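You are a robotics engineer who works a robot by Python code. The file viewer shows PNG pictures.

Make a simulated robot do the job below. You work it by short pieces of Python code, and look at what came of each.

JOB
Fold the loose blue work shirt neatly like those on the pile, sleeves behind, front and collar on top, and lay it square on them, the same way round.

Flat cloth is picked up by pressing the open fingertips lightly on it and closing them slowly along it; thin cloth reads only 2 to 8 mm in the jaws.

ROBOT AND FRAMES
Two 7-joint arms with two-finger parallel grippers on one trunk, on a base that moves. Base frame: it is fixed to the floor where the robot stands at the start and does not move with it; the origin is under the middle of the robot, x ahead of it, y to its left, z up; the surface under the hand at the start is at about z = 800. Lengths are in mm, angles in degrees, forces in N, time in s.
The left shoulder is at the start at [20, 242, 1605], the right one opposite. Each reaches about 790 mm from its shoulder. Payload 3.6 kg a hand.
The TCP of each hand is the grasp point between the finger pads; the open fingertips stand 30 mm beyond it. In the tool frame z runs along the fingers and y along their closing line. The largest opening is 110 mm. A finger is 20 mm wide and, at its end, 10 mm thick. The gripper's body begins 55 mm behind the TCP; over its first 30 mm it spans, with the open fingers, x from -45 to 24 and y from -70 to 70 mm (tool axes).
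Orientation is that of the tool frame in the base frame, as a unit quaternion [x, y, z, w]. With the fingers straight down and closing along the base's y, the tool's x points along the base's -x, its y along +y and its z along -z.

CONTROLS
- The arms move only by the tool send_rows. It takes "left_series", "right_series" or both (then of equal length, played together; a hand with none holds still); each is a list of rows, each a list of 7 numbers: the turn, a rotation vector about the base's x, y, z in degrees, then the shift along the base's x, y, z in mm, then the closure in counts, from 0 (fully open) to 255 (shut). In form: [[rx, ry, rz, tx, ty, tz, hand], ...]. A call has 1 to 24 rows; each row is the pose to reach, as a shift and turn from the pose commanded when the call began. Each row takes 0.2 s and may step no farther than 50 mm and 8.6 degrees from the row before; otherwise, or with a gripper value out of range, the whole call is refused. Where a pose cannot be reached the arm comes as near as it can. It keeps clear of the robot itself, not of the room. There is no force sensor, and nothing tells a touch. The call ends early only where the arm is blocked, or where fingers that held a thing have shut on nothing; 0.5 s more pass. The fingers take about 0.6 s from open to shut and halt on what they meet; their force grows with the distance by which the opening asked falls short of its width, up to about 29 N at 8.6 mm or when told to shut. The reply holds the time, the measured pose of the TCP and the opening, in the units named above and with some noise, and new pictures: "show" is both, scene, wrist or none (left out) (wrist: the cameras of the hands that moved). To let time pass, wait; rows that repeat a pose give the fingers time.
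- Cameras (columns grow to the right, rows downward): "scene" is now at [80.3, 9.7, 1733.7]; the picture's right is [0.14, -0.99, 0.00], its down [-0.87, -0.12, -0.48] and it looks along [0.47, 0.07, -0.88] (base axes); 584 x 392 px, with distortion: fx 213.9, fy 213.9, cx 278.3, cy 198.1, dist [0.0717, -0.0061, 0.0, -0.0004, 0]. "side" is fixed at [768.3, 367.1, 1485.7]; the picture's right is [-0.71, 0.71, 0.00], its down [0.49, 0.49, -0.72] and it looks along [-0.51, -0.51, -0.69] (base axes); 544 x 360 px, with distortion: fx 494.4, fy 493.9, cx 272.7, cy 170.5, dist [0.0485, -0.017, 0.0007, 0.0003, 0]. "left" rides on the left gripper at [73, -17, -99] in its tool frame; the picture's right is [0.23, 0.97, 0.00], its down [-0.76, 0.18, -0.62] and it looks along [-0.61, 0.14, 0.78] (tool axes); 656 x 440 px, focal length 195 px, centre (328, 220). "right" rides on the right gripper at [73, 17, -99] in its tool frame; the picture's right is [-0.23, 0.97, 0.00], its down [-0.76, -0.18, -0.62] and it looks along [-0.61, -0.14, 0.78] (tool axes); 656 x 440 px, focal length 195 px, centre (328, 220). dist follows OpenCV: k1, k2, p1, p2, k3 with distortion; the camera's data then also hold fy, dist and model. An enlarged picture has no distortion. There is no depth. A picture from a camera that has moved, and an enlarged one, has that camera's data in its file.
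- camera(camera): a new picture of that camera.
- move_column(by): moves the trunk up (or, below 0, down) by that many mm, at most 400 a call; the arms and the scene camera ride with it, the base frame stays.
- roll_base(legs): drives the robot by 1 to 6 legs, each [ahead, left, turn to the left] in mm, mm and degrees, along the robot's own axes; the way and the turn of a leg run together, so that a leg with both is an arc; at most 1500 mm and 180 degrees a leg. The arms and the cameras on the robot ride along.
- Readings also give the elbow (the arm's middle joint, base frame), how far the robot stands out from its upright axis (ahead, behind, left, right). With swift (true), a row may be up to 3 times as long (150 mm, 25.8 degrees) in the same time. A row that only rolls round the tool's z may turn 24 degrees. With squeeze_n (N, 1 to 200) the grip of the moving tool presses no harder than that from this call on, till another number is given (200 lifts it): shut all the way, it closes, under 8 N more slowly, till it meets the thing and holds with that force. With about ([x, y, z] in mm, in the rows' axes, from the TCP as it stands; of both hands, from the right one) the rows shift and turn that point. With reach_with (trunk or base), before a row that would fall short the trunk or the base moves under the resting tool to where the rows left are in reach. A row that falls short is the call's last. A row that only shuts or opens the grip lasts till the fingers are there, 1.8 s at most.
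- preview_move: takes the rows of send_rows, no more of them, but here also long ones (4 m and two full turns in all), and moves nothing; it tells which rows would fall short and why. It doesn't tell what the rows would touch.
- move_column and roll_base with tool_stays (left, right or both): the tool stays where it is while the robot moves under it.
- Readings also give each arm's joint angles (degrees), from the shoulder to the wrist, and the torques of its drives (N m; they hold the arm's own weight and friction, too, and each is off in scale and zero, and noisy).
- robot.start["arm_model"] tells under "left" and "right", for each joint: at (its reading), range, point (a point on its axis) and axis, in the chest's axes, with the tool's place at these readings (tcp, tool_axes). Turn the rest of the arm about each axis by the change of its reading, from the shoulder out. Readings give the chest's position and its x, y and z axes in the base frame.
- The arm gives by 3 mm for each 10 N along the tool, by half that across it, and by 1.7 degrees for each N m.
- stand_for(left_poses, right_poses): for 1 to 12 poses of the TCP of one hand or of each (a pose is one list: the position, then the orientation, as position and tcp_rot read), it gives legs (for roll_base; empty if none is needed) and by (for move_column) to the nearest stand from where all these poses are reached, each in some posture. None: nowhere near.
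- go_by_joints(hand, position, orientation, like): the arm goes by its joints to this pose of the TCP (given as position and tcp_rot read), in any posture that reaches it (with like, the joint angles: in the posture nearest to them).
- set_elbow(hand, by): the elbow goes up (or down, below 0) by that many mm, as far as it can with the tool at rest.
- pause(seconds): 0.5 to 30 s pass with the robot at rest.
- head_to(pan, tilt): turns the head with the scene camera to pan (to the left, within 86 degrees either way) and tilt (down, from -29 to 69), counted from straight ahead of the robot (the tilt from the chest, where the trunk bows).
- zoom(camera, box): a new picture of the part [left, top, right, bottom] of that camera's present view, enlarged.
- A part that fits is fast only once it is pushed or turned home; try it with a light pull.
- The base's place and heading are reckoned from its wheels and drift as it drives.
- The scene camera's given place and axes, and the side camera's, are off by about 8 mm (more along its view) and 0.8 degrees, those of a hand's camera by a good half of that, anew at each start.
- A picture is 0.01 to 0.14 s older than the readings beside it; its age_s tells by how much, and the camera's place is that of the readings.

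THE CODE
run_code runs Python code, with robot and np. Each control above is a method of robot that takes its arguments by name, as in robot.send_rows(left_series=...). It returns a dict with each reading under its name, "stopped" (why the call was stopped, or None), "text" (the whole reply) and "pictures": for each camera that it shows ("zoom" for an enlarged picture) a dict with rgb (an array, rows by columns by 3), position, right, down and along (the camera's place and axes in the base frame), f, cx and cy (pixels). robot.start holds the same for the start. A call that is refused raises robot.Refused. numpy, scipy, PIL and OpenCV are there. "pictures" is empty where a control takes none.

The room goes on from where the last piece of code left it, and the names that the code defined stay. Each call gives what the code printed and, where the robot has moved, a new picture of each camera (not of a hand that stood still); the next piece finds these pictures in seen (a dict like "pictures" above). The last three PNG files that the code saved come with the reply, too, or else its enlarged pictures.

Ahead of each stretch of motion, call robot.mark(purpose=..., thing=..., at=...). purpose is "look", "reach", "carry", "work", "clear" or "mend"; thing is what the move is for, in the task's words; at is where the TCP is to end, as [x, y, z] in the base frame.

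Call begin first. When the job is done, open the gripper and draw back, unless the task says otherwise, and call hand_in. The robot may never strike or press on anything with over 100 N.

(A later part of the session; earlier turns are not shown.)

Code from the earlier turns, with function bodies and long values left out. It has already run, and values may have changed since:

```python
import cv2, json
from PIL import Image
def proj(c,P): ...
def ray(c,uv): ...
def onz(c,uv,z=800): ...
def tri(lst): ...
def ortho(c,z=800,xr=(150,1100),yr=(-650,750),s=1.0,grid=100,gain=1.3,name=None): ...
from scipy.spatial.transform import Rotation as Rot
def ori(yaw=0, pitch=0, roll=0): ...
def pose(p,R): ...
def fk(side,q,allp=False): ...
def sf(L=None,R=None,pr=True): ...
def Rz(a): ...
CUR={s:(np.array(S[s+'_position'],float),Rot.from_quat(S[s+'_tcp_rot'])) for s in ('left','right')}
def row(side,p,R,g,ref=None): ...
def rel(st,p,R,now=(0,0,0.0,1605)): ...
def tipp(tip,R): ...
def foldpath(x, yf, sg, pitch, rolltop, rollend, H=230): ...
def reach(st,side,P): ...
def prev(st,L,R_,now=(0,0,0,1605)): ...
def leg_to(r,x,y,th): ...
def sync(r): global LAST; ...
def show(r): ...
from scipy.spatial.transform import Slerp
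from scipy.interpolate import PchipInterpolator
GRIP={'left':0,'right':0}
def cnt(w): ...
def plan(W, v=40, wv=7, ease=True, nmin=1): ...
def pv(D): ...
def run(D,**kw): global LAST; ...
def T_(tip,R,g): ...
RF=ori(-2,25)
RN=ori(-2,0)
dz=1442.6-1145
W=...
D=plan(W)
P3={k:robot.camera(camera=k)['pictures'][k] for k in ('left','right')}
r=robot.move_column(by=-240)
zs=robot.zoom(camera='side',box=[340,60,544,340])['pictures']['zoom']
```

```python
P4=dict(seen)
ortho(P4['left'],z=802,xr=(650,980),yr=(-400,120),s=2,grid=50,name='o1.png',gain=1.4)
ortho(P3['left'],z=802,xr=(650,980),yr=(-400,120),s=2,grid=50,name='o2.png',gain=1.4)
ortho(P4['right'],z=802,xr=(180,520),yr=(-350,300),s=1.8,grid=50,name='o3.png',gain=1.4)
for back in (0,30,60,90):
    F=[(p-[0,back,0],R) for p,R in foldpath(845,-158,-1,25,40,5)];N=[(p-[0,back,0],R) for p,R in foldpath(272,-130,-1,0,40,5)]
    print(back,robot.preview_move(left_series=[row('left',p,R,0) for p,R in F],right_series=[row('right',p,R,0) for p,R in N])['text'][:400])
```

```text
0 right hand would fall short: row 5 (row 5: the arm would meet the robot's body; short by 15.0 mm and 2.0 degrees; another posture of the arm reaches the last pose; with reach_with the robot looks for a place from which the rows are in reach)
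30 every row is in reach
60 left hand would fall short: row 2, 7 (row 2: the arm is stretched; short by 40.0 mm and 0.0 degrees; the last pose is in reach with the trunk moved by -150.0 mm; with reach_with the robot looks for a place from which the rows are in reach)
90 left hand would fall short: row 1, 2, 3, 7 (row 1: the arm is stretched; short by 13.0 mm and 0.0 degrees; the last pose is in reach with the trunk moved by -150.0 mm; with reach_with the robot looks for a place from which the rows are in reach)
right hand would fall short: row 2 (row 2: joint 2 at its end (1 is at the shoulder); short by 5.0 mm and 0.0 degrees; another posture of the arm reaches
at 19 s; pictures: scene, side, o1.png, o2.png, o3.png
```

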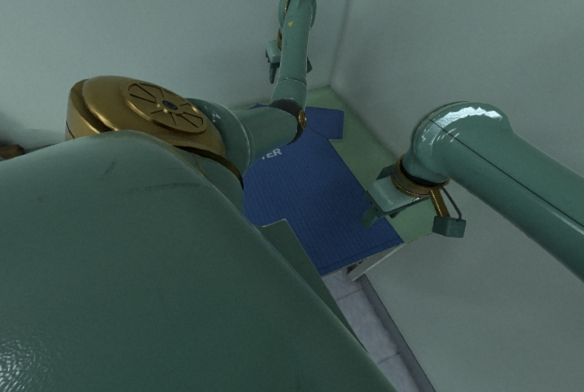

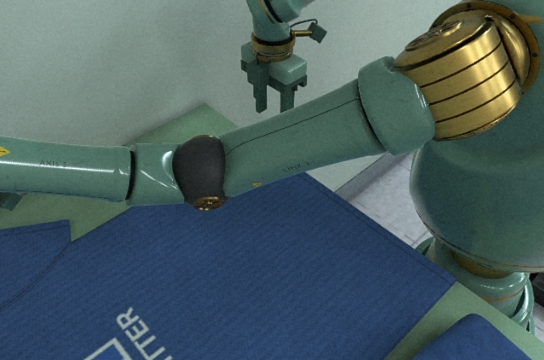

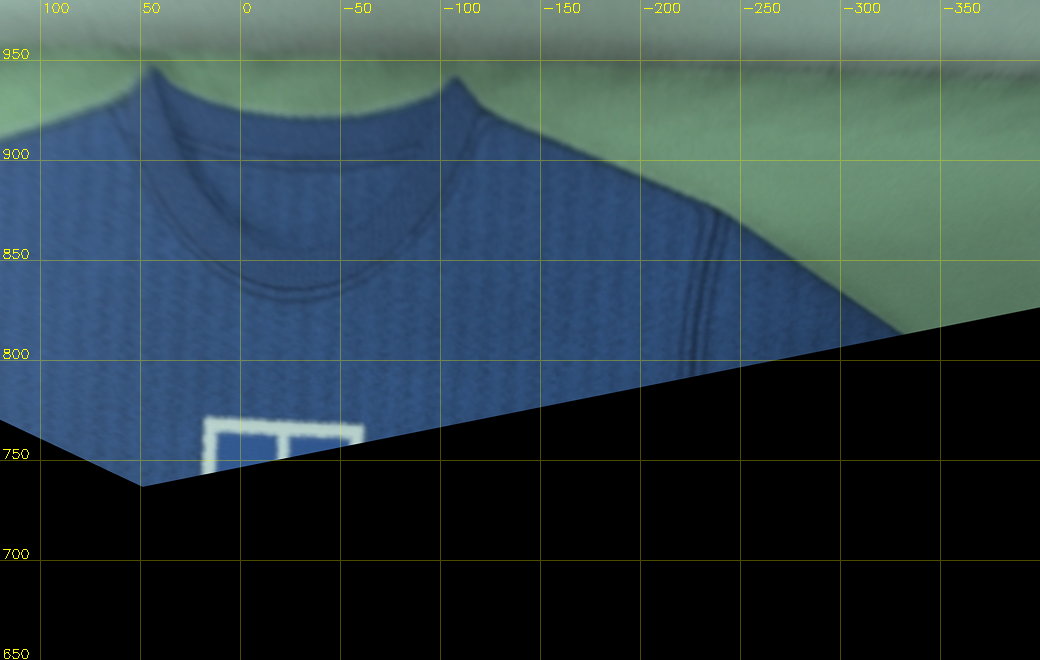

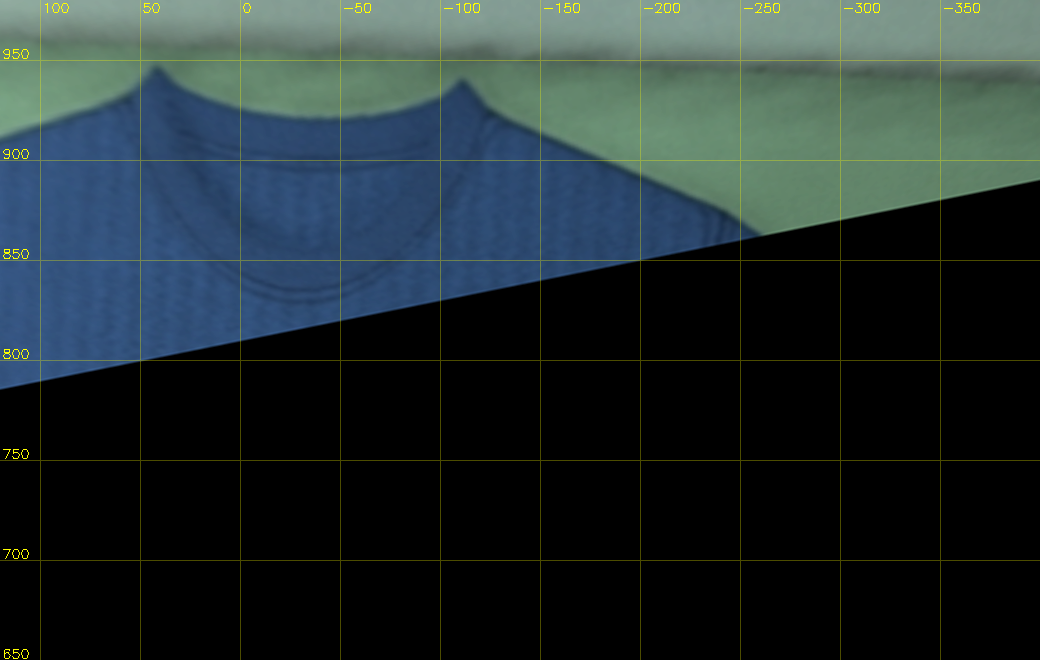

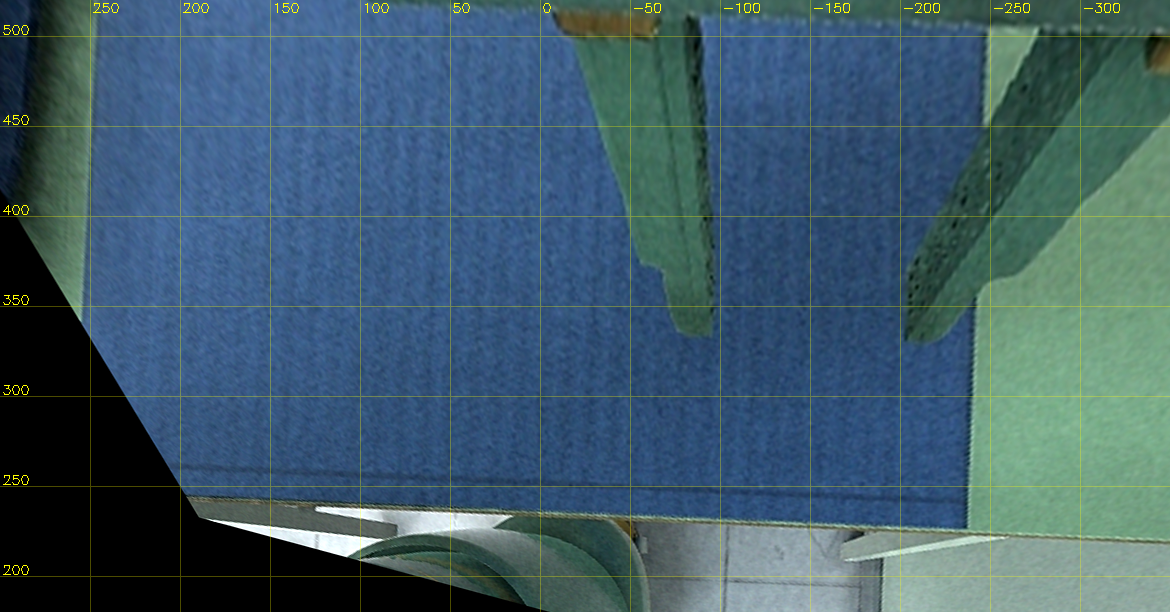

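```python
def tips_overlay(side,box,name,r=None):
    r=r or LAST
    z=robot.zoom(camera=side,box=box)['pictures']['zoom']
    p=np.array(r[side+'_position']);R=Rot.from_quat(r[side+'_tcp_rot']);w=r[side+'_opening']
    im=np.clip(np.ascontiguousarray(z['rgb']).astype(float)*1.7,0,255).astype(np.uint8)
    for sg in (1,-1):
        for zz,col in ((30,(255,0,0)),(0,(255,255,0))):
            c=np.array([[10,sg*w/2,zz],[-10,sg*w/2,zz],[-10,sg*(w/2+10),zz],[10,sg*(w/2+10),zz]])
            uv=proj(z,p+R.apply(c)); cv2.polylines(im,[np.round(uv).astype(np.int32)],True,col,1)
    Image.fromarray(im).save(name); return z
zl=tips_overlay('left',[230,140,430,274],'a.png');zr=tips_overlay('right',[230,140,430,274],'b.png')
print(zl['f'],zr['f'])
```

```text
640.5 640.5
at 19 s; pictures: a.png, b.png
```

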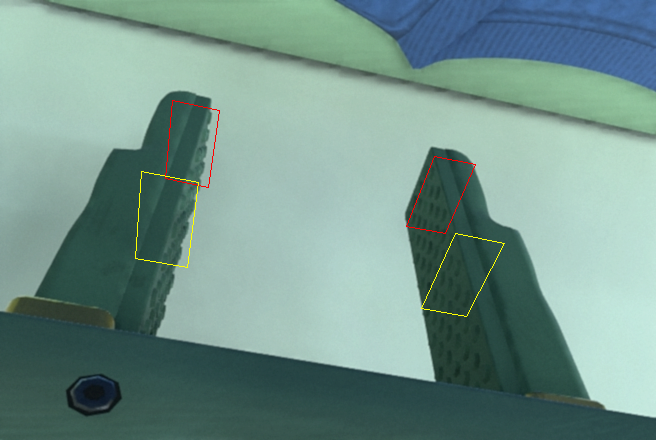

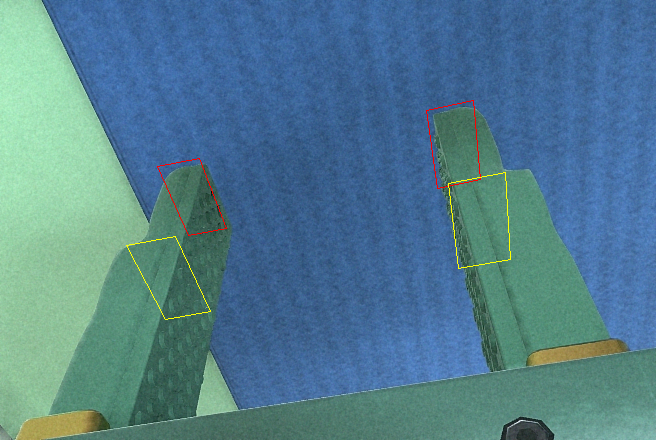

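```python
def fpath(G,u,sg,pitch,yaw,H,Y,rolltop,rollend,g=255,zt=802):
    # G: grip xy; u: unit vector inward (xy); returns lift and lay waypoint lists for fingertips
    G=np.array([G[0],G[1],zt],float);U=np.array([u[0],u[1],0.]);Z=np.array([0,0,1.])
    O=lambda ro: Rz(yaw)*ori(0,pitch,-sg*ro)
    up=[T_(G+U*Y*a+Z*H*b,O(rolltop*c),g) for a,b,c in ((0.06,0.15,0.1),(0.28,0.5,0.45),(0.58,0.83,0.8),(1,1,1))]
    dn=[T_(G+U*(20+(Y-20)*a)+Z*(9+(H-9)*b),O(rollend+(rolltop-rollend)*b),g) for a,b in ((0.9,0.85),(0.5,0.47),(0,0))]
    return up,dn
u=np.array([0.057,0.998])
for pf in (25,30):
  for rt in (40,55):
    for Yn in (255,235,215):
        Lu,Ld=fpath((856,-166),u,-1,pf,-3.3,228,255,rt,10);Ru,Rd=fpath((272,-128),u,-1,0,-3.3,228-(255-Yn),Yn,rt,10)
        L=[T_([856,-166,800],Rz(-3.3)*ori(0,pf),0)]+Lu+Ld;R_=[T_([272,-128,800],ori(-3.3),0)]+Ru+Rd
        print(pf,rt,Yn,robot.preview_move(left_series=[row('left',*a) for a in L],right_series=[row('right',*a) for a in R_])['text'][:150])
```

```text
25 40 255 every row is in reach
25 40 235 every row is in reach
25 40 215 every row is in reach
25 55 255 every row is in reach
25 55 235 every row is in reach
25 55 215 every row is in reach
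30 40 255 every row is in reach
30 40 235 every row is in reach
30 40 215 every row is in reach
30 55 255 every row is in reach
30 55 235 every row is in reach
30 55 215 every row is in reach
at 19 s; pictures: scene, side
```

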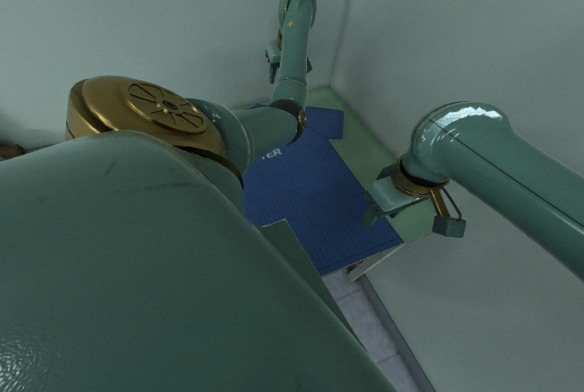

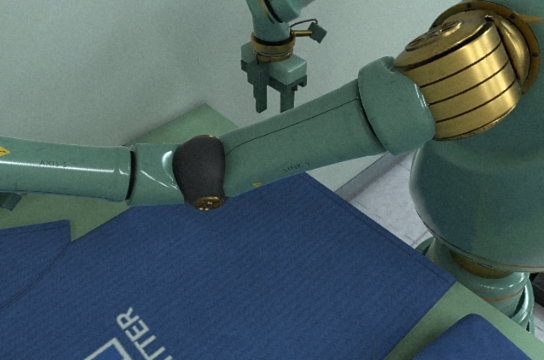

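```python
PF=22
RF=Rz(-3.3)*ori(0,PF);RN=ori(-3.3,0)
G50=cnt(50)
print(robot.preview_move(left_series=[row('left',*T_([860,-166,796],RF,0))])['text'])
W={'left':[T_([860,-166,816],RF,G50)],'right':[T_([272,-128,812],RN,G50)]}
D=plan(W,v=30);print(pv(D))
robot.mark(purpose='reach',thing='loose blue work shirt, both ends of the right fold line',at=[272,-128,830])
r=run(D);show(r);print(CUR['left'][0],CUR['right'][0])
```

```text
every row is in reach
(6, 'every row is in reach')
stopped: None t 20.2 base [98.3, 251.1, -86.3] chest [99.8, 199.8, 1200.6]
left [849.0, -164.4, 843.5] [0.028, 0.981, -0.003, 0.192] open 49.0 elbow [547.0, 12.1, 1048.9] 
   q [55.6, 34.6, 40.8, 34.2, 0.7, -84.9, 59.3] tau [10.71, 11.09, -0.69, 9.96, -0.15, 0.02, -0.03]
right [271.4, -127.5, 841.1] [0.026, 1.0, -0.002, -0.004] open 51.7 elbow [-11.1, -95.1, 1078.8] 
   q [74.4, -15.6, -95.5, 67.4, 99.0, -99.7, 32.9] tau [12.24, -3.88, 7.24, 2.59, 0.09, -0.04, -0.01]
[ 848.78043719 -165.35308408  843.81551564] [ 272. -128.  842.]
at 20 s; pictures: scene, right, left, side
```

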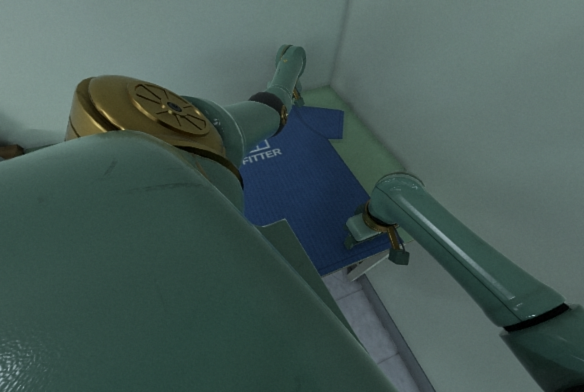

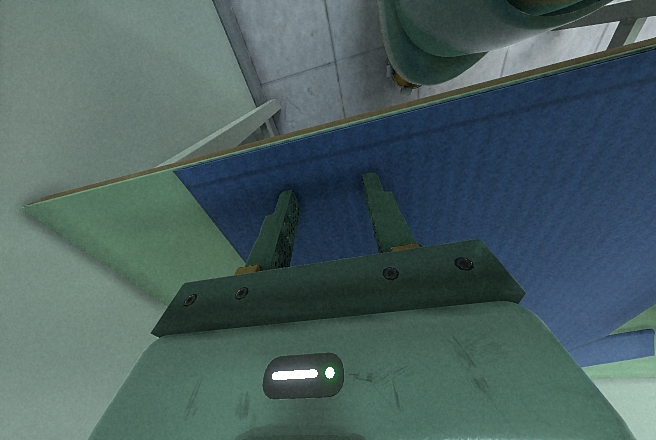

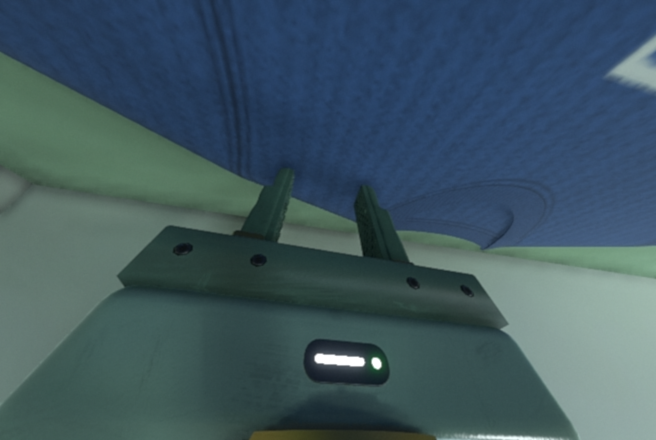

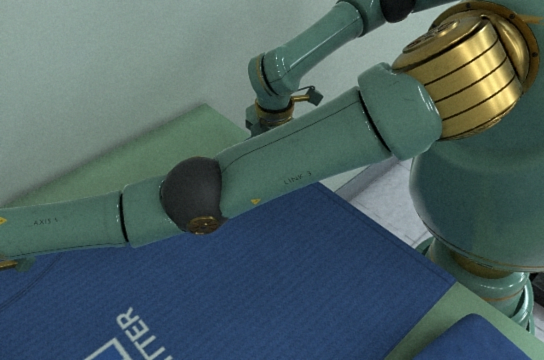

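```python
P5=dict(seen)
def bestz(c1,c2,xr,yr,zr=np.arange(790,815,1.0),s=2,shift=True):
    out=[]
    for z in zr:
        a,b=[cv2.cvtColor(ortho(c,z=z,xr=xr,yr=yr,s=s,grid=0,gain=1),cv2.COLOR_RGB2GRAY).astype(np.float32) for c in (c1,c2)]
        a,b=[cv2.GaussianBlur(v,(0,0),1.5)-cv2.GaussianBlur(v,(0,0),10) for v in (a,b)]
        out.append(float(np.corrcoef(a.ravel(),b.ravel())[0,1]))
    return zr[int(np.argmax(out))],np.round(max(out),2)
print('right',bestz(P4['right'],P5['right'],(215,262),(-260,-170)),bestz(P4['right'],P5['right'],(215,262),(-100,50)),bestz(P4['right'],P5['right'],(230,300),(-270,-210)))
print('left',bestz(P4['left'],P5['left'],(800,870),(-260,-200)),bestz(P4['left'],P5['left'],(815,880),(-110,20)),bestz(P4['left'],P5['left'],(762,790),(-70,-30)))
print(tri([(P4['right'],(236,124)),(P5['right'],(173,171))]),tri([(P4['right'],(130,152)),(P5['right'],(24,207))]))
ortho(P5['left'],z=802,xr=(750,980),yr=(-320,80),s=2.5,grid=50,name='o1.png',gain=1.4)
ortho(P5['right'],z=802,xr=(200,400),yr=(-300,300),s=2,grid=50,name='o2.png',gain=1.4)
```

```text
right (np.float64(799.0), np.float64(0.74)) (np.float64(805.0), np.float64(0.2)) (np.float64(800.0), np.float64(0.92))
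left (np.float64(794.0), np.float64(0.77)) (np.float64(803.0), np.float64(0.3)) (np.float64(800.0), np.float64(0.49))
(array([ 226.06732622, -234.6135091 ,  803.45576936]), [0.1, 0.1]) (array([ 219.89425172, -401.36111813,  794.07619694]), [0.4, 0.4])
at 20 s; pictures: o1.png, o2.png
```

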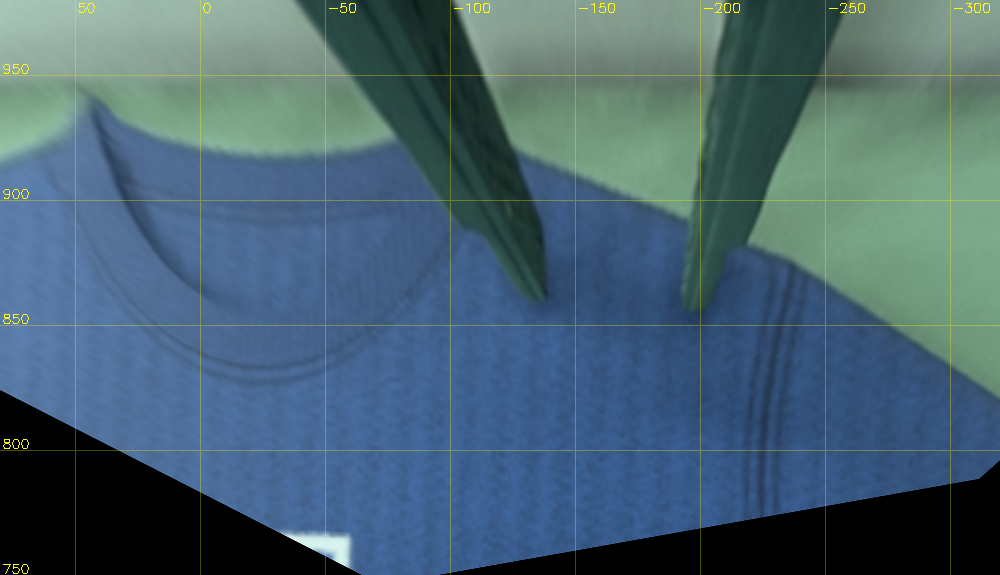

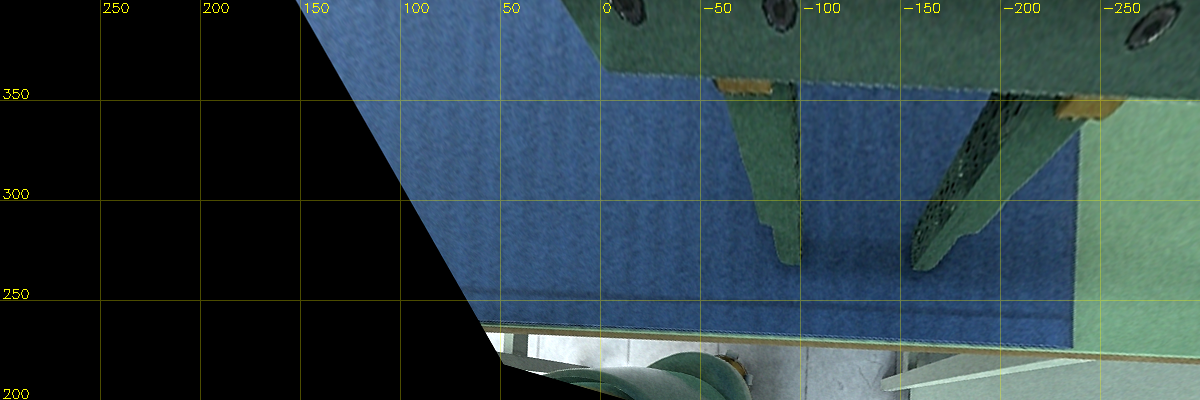

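```python
for i,(c,b) in enumerate((('right',[160,120,270,194]),('right',[330,80,440,154]),('left',[430,165,570,259]))):
    z=robot.zoom(camera=c,box=b)['pictures']['zoom']
    Image.fromarray(np.clip(cv2.resize(np.ascontiguousarray(z['rgb']),None,fx=1.5,fy=1.5,interpolation=cv2.INTER_CUBIC)*1.8,0,255).astype(np.uint8)).save(f'z{i}.png')
```

```text
at 20 s; pictures: z0.png, z1.png, z2.png
```

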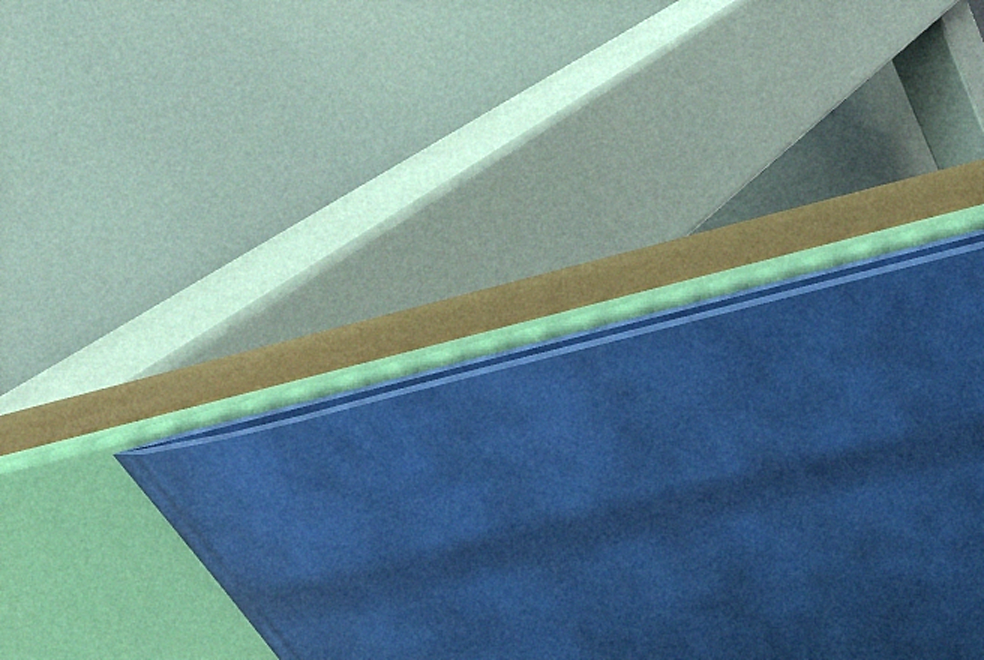

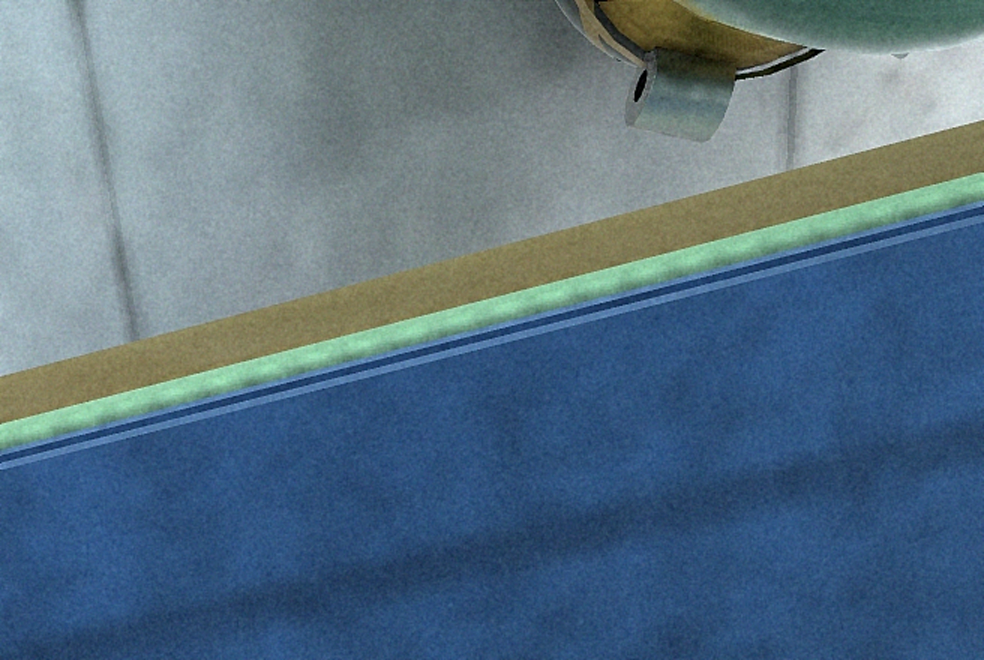

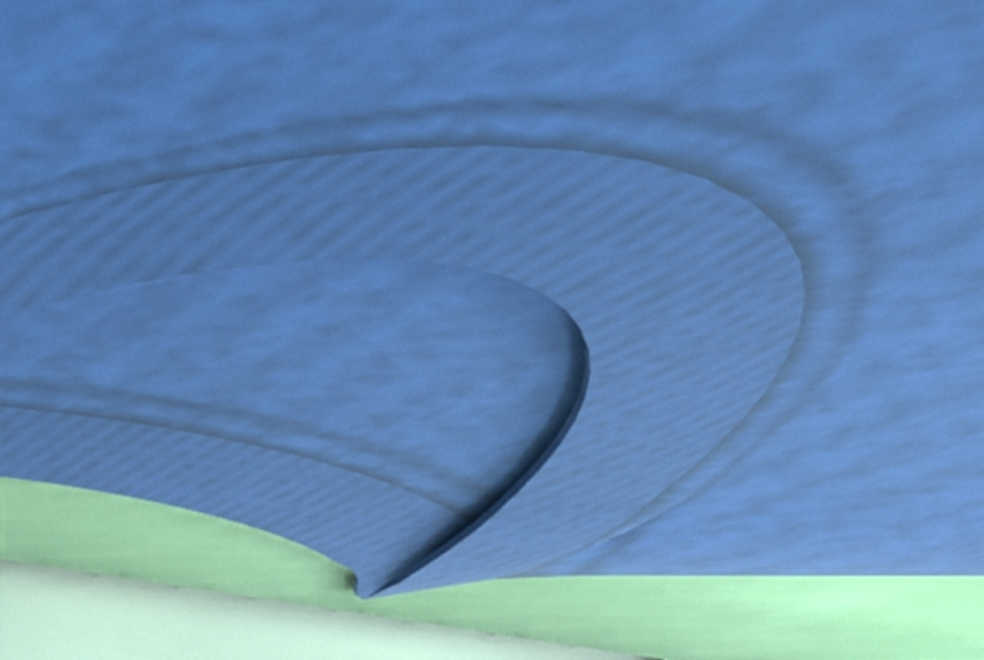

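```python
def step(d,n=1,g=None,**kw):
    # d: {side: delta xyz}
    D={}
    for s,v in d.items():
        p,R=CUR[s]; gg=GRIP[s] if g is None else g
        D[s]=[(p+np.array(v,float)*(i+1)/n,R,GRIP[s]+(gg-GRIP[s])*(i+1)/n) for i in range(n)]
    return run(D,**kw)
def lag(r):
    for s in ('left','right'):
        print(s,'cmd',CUR[s][0].round(1),'meas-cmd',(np.array(r[s+'_position'])-CUR[s][0]).round(1),'open',r[s+'_opening'],'tau',r[s+'_joint torques'])
r=step({'left':[0,0,-9],'right':[0,0,-9]},n=2);lag(r)
r=step({'left':[0,0,-3],'right':[0,0,-3]});lag(r)
r=step({'left':[0,0,-3],'right':[0,0,-3]});lag(r)
```

```text
left cmd [ 848.8 -165.4  834.8] meas-cmd [0.5 0.4 3.9] open 48.6 tau [8.61, 8.19, -0.44, 5.17, 0.25, 0.0, -0.08]
right cmd [ 272. -128.  833.] meas-cmd [-1.2  1.1  0. ] open 47.5 tau [10.88, -3.45, 6.38, 2.2, 0.12, -0.08, -0.07]
left cmd [ 848.8 -165.4  831.8] meas-cmd [0.5 0.4 6.8] open 48.6 tau [7.07, 5.79, -0.19, 4.24, 0.54, -0.05, -0.08]
right cmd [ 272. -128.  830.] meas-cmd [-1.4  1.1  2.6] open 50.5 tau [9.85, -2.94, 5.07, 1.91, 0.34, -0.15, 0.01]
left cmd [ 848.8 -165.4  828.8] meas-cmd [0.5 0.5 9.6] open 48.6 tau [6.23, 4.68, -0.28, 1.3, 0.65, -0.06, 0.0]
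right cmd [ 272. -128.  827.] meas-cmd [-1.   1.1  5.2] open 50.5 tau [7.49, -3.34, 3.69, 0.86, 0.16, 0.1, -0.05]
at 22 s; pictures: scene, right, left, side
```

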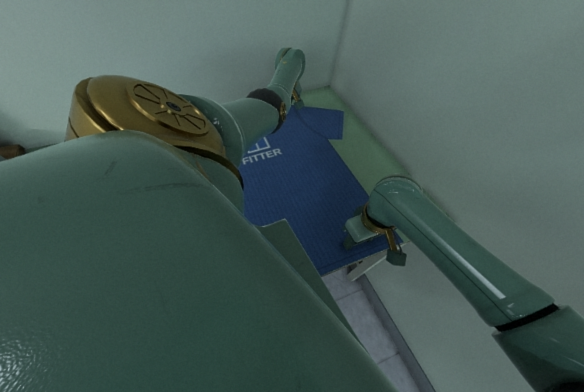

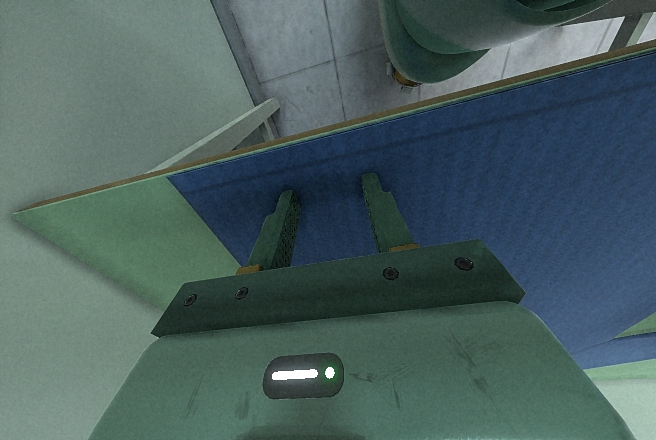

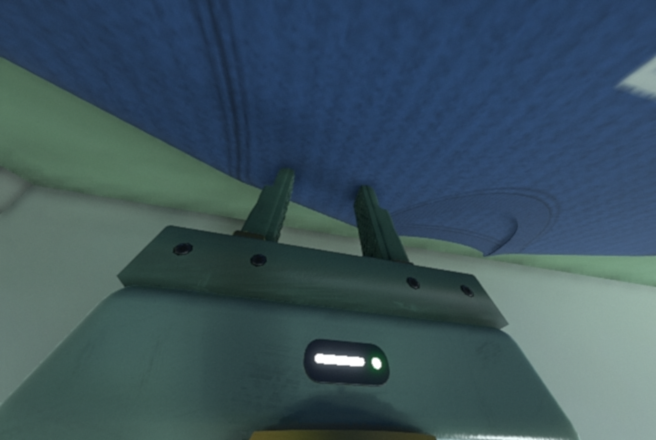

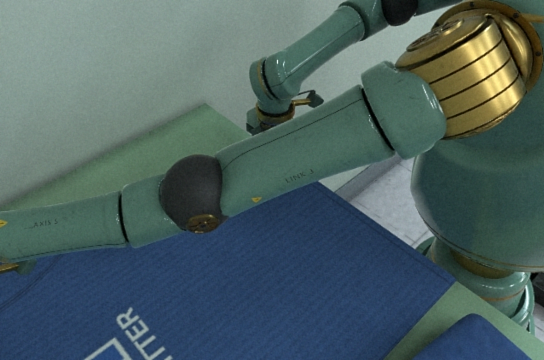

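```python
def pinch(sides,dz={},ws=(45,40,35,30,25,20,15,0,0)):
    D={s:[(CUR[s][0]+[0,0,dz.get(s,0)],CUR[s][1],GRIP[s])]*(1 if dz else 0)+[(CUR[s][0]+[0,0,dz.get(s,0)],CUR[s][1],cnt(w)) for w in ws] for s in sides}
    return run(D)
robot.mark(purpose='reach',thing='pinch the shirt at both ends of the right fold line',at=[272,-128,830])
r=pinch(('left','right'),{'left':5.5,'right':1});lag(r);print(r['time'])
for i,(c,b) in enumerate((('right',[230,90,430,224]),('left',[230,130,430,264]))):
    z=robot.zoom(camera=c,box=b)['pictures']['zoom']
    Image.fromarray(np.clip(z['rgb']*1.8,0,255).astype(np.uint8)).save(f'z{i}.png')
```

```text
left cmd [ 848.8 -165.4  834.3] meas-cmd [0.2 0.1 4.2] open 6.8 tau [8.4, 8.58, -0.42, 5.86, 0.07, -0.06, 0.02]
right cmd [ 272. -128.  828.] meas-cmd [-0.1  0.5  4.5] open 6.5 tau [8.58, -2.06, 3.68, 0.61, -0.18, -0.19, -0.02]
29.7
at 30 s; pictures: scene, right, left, side, z0.png, z1.png
```

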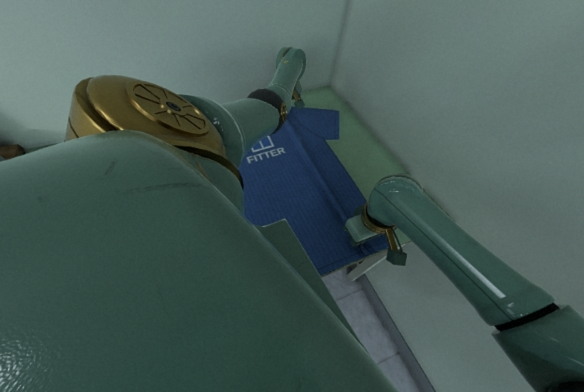

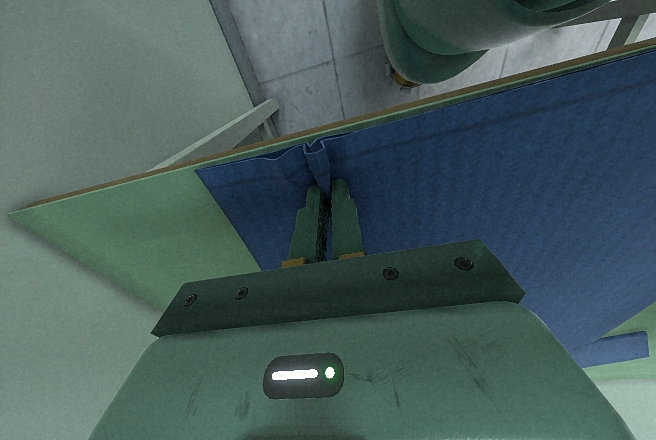

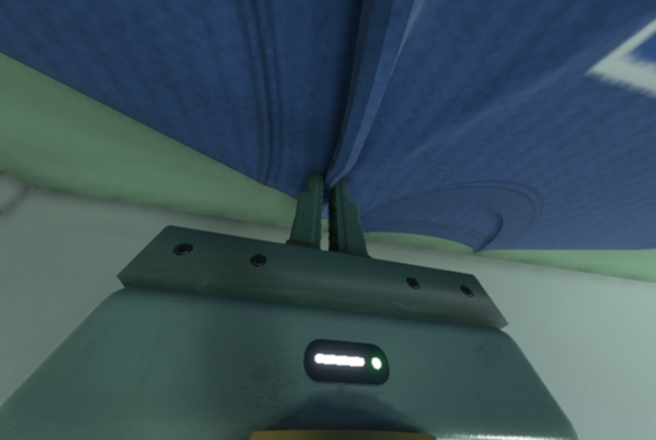

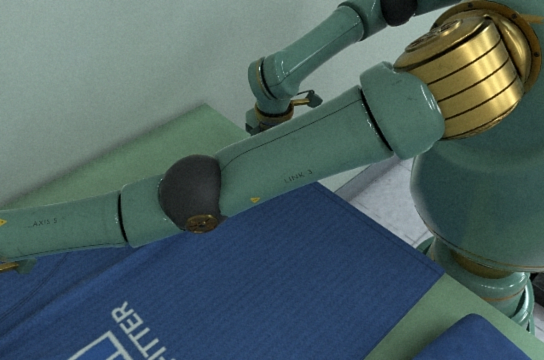

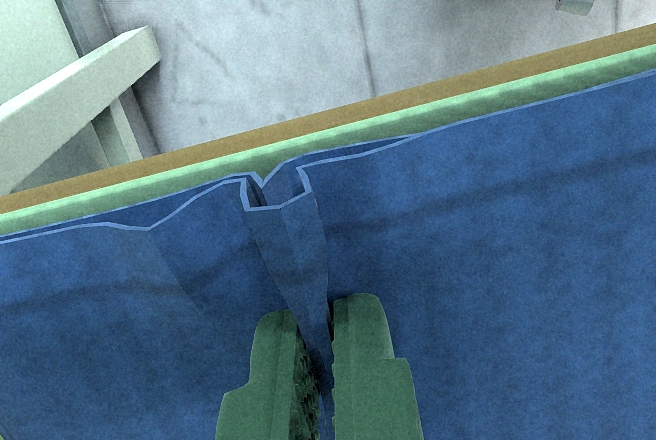

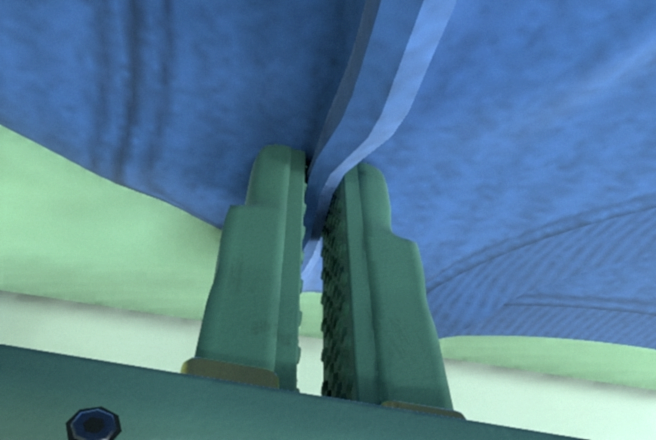

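```python
def fp(G,u,sg,pitch,yaw,pts,g=255,ext=(0,0,0)):
    # pts: (inward, height, roll) of the fingertips from the pinch point G
    G=np.array(G,float);U=np.array([u[0],u[1],0.]);Z=np.array([0,0,1.])
    return [T_(G+U*a+Z*b+np.array(ext,float),Rz(yaw)*ori(0,pitch,-sg*c),g) for a,b,c in pts]
GF=np.array([860,-166,810.8]);GN=np.array([272,-128,802.5])
def both(pts,ptsN=None,g=255,sg=-1,ext=2):
    return {'left':fp(GF,u,sg,PF,YAW,pts,g,(ext,0,0)),'right':fp(GN,u,sg,0,YAW,ptsN or pts,g,(-ext,0,0))}
YAW=-3.3
robot.mark(purpose='work',thing='fold the right side and sleeve behind the shirt',at=[286,105,1055])
D=plan(both([(3,12,0),(22,55,6)]),v=20);print(pv(D))
r=run(D);lag(r)
for i,(c,b) in enumerate((('right',[200,50,460,224]),)):
    z=robot.zoom(camera=c,box=b)['pictures']['zoom']
    Image.fromarray(np.clip(z['rgb']*1.8,0,255).astype(np.uint8)).save(f'z{i}.png')
```

```text
(4, 'every row is in reach')
left cmd [ 851.9 -146.3  893.5] meas-cmd [0.4 0.9 0. ] open 3.0 tau [11.27, 11.79, -1.38, 9.33, -0.6, 0.12, 0.07]
right cmd [ 271.1 -109.2  887.3] meas-cmd [-0.5 -0.  -0.9] open 3.4 tau [11.8, -3.26, 7.6, 1.62, 0.25, -0.07, -0.09]
at 31 s; pictures: scene, right, left, side, z0.png
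```

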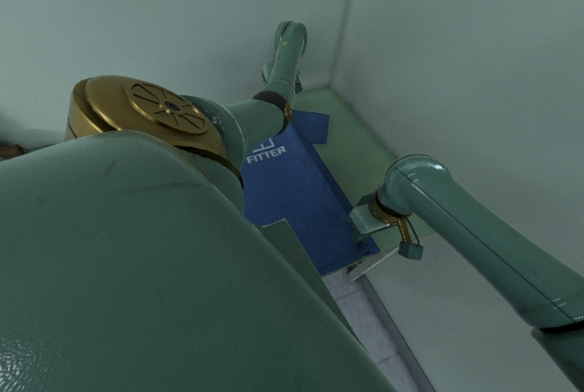

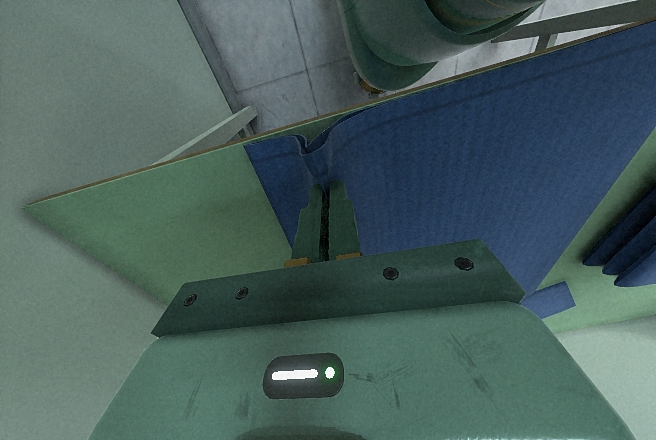

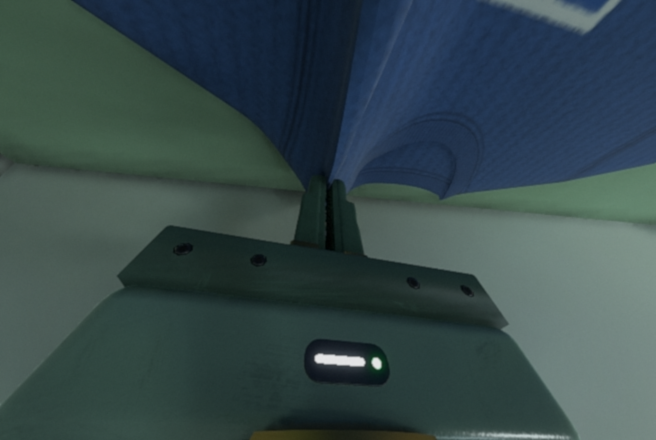

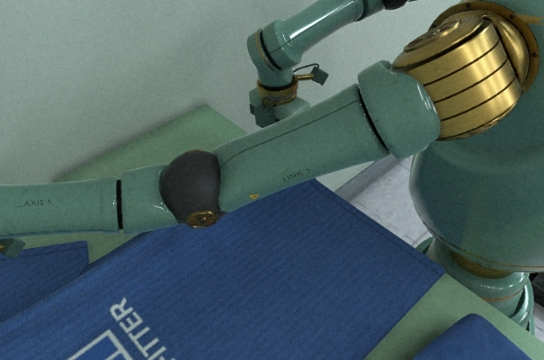

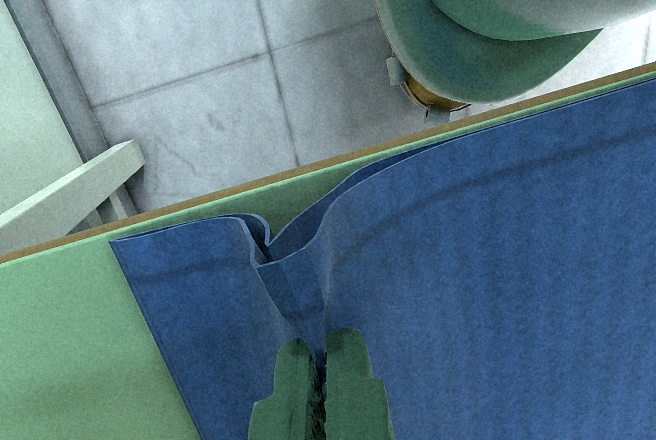

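```python
D=plan(both([(70,120,18),(140,190,32),(238,228,40)]),v=22);print(pv(D))
r=run(D);lag(r);show(r)
```

```text
(15, 'every row is in reach')
left cmd [ 863.3   54.3 1060.1] meas-cmd [-0.  -0.1  0.2] open 3.0 tau [8.44, 14.13, -1.53, 7.74, -0.88, -0.01, 0.04]
right cmd [ 282.5   90.3 1053.5] meas-cmd [-0.2 -0.3 -0.6] open 3.4 tau [9.49, -2.55, 8.21, 1.88, 0.96, 0.35, -0.02]
stopped: None t 34.7 base [98.3, 251.1, -86.3] chest [100.1, 199.6, 1201.0]
left [863.3, 54.2, 1060.3] [0.091, 0.921, 0.329, 0.189] open 3.0 elbow [561.1, 39.0, 1039.0] 
   q [49.9, 37.8, 47.3, 76.0, -6.9, -137.6, 39.0] tau [8.44, 14.13, -1.53, 7.74, -0.88, -0.01, 0.04]
right [282.3, 90.0, 1052.9] [0.027, 0.94, 0.34, 0.009] open 3.4 elbow [2.3, -109.0, 1145.0] 
   q [86.2, -18.1, -81.8, 91.9, 146.2, -101.2, 58.4] tau [9.49, -2.55, 8.21, 1.88, 0.96, 0.35, -0.02]
at 35 s; pictures: scene, right, left, side
```

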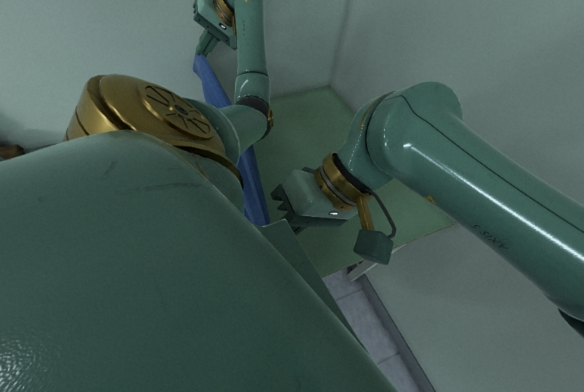

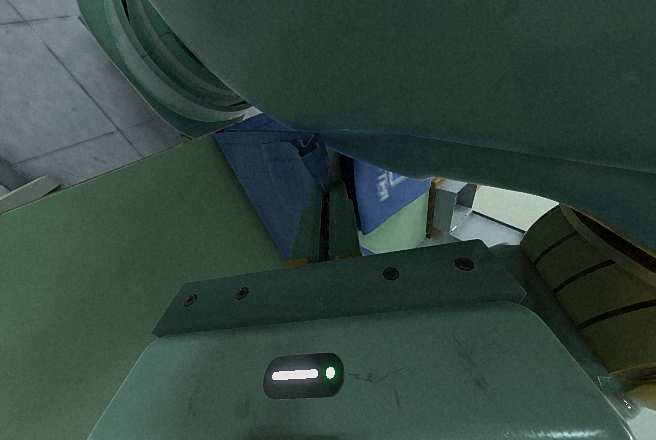

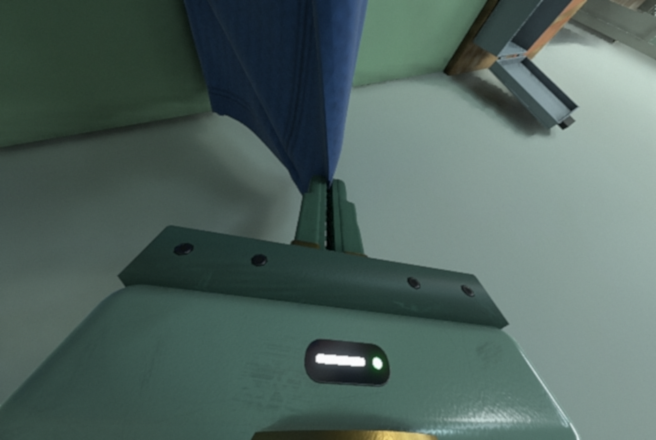

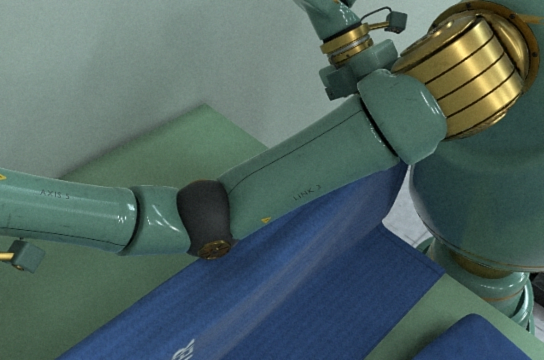

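```python
P6=dict(seen)
def zm(c,b,name,gain=1.8,f=1.5):
    z=robot.zoom(camera=c,box=b)['pictures']['zoom']
    Image.fromarray(np.clip(cv2.resize(np.ascontiguousarray(z['rgb']),None,fx=f,fy=f,interpolation=cv2.INTER_CUBIC)*gain,0,255).astype(np.uint8)).save(name); return z
for k in P6: print(k,P6[k]['position'],proj(P6[k],[[765,75,805],[765,20,805],[765,-30,805],[640,80,880]]).round())
zm('scene',[170,20,350,240],'z0.png',2.2);zm('right',[170,100,420,280],'z1.png',2.6);zm('left',[140,0,440,200],'z2.png')
```

```text
scene [ 169.5  145.1 1331.5] [[226. 138.]
 [241. 134.]
 [255. 130.]
 [232. 147.]]
right [ 206.4   44.7 1139.4] [[317. 309.]
 [303. 323.]
 [289. 336.]
 [321. 305.]]
left [ 755.1    6.2 1098.1] [[ 1.5100000e+02 -1.9100000e+02]
 [ 2.7000000e+01 -2.3000000e+02]
 [-1.4300000e+02 -2.8200000e+02]
 [-8.2698170e+06 -4.9554581e+07]]
side [ 768.3  367.1 1485.7] [[108. 451.]
 [ 85. 417.]
 [ 66. 390.]
 [184. 355.]]
at 36 s; pictures: z0.png, z1.png, z2.png
```

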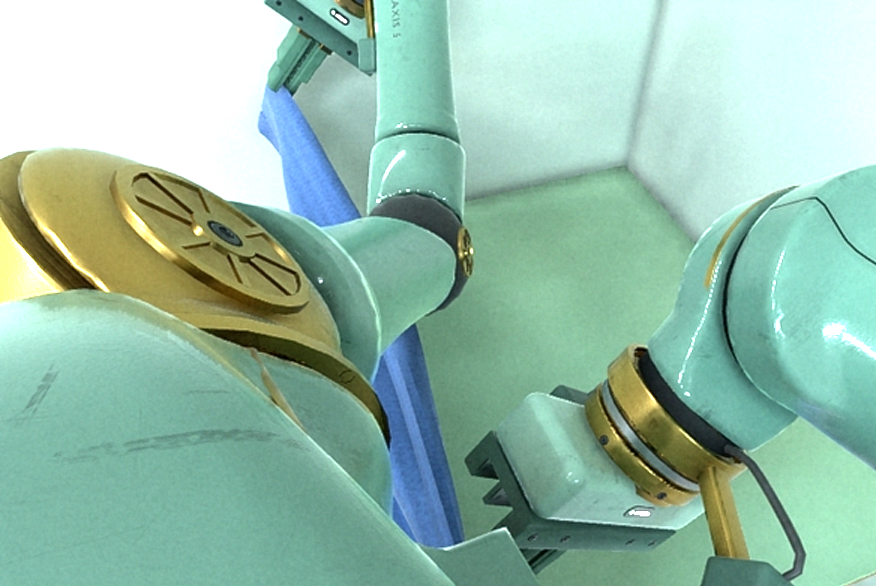

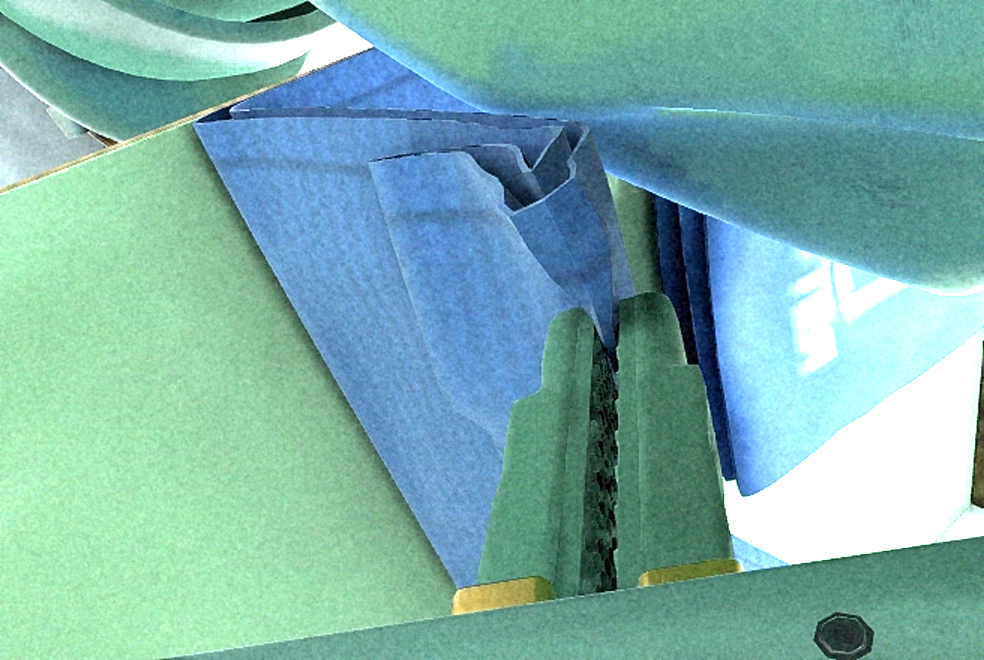

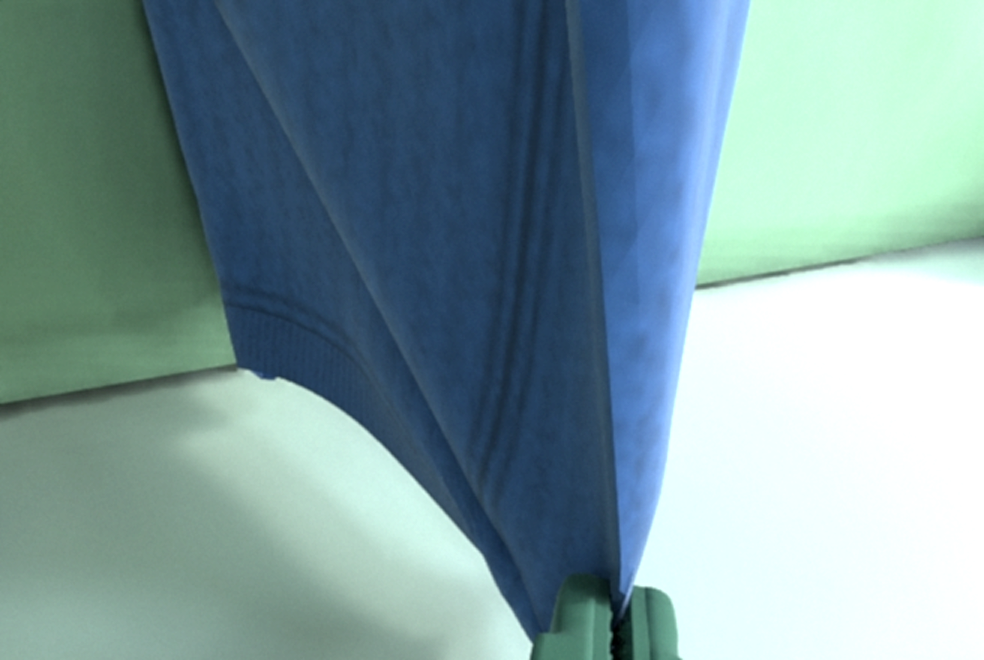

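```python
for re in (25,18,12,6):
    D=plan(both([(238,243,40),(230,220,38),(112,112,(40+re)/2),(0,10,re)]),v=22);n,t=pv(D);print(re,n,t[:200])
    if t.startswith('every'): break
if t.startswith('every'):
    r=run(D);lag(r)
```

```text
25 19 left hand would fall short: row 15, 16, 17, 18, 19 (row 15: the arm is stretched; short by 21.0 mm and 1.0 degrees; the last pose is in reach with the trunk moved by -100.0 mm; with reach_with the rob
18 19 left hand would fall short: row 16, 17, 18, 19 (row 16: the arm is stretched; short by 13.0 mm and 1.0 degrees; the last pose is in reach with the trunk moved by -200.0 mm; with reach_with the robot l
12 19 left hand would fall short: row 17, 18, 19 (row 17: the arm is stretched; short by 8.0 mm and 1.0 degrees; the last pose is in reach with the trunk moved by -150.0 mm; with reach_with the robot looks 
6 19 every row is in reach
left cmd [ 850.6 -168.3  848.5] meas-cmd [0.1 0.9 0.1] open 3.0 tau [11.62, 8.75, -0.34, 8.77, -0.22, 0.14, -0.02]
right cmd [ 269.8 -131.1  842.3] meas-cmd [-0.3  0.1 -0.5] open 3.4 tau [12.61, -3.95, 6.47, 1.65, 0.12, -0.24, 0.0]
at 40 s; pictures: scene, right, left, side
```

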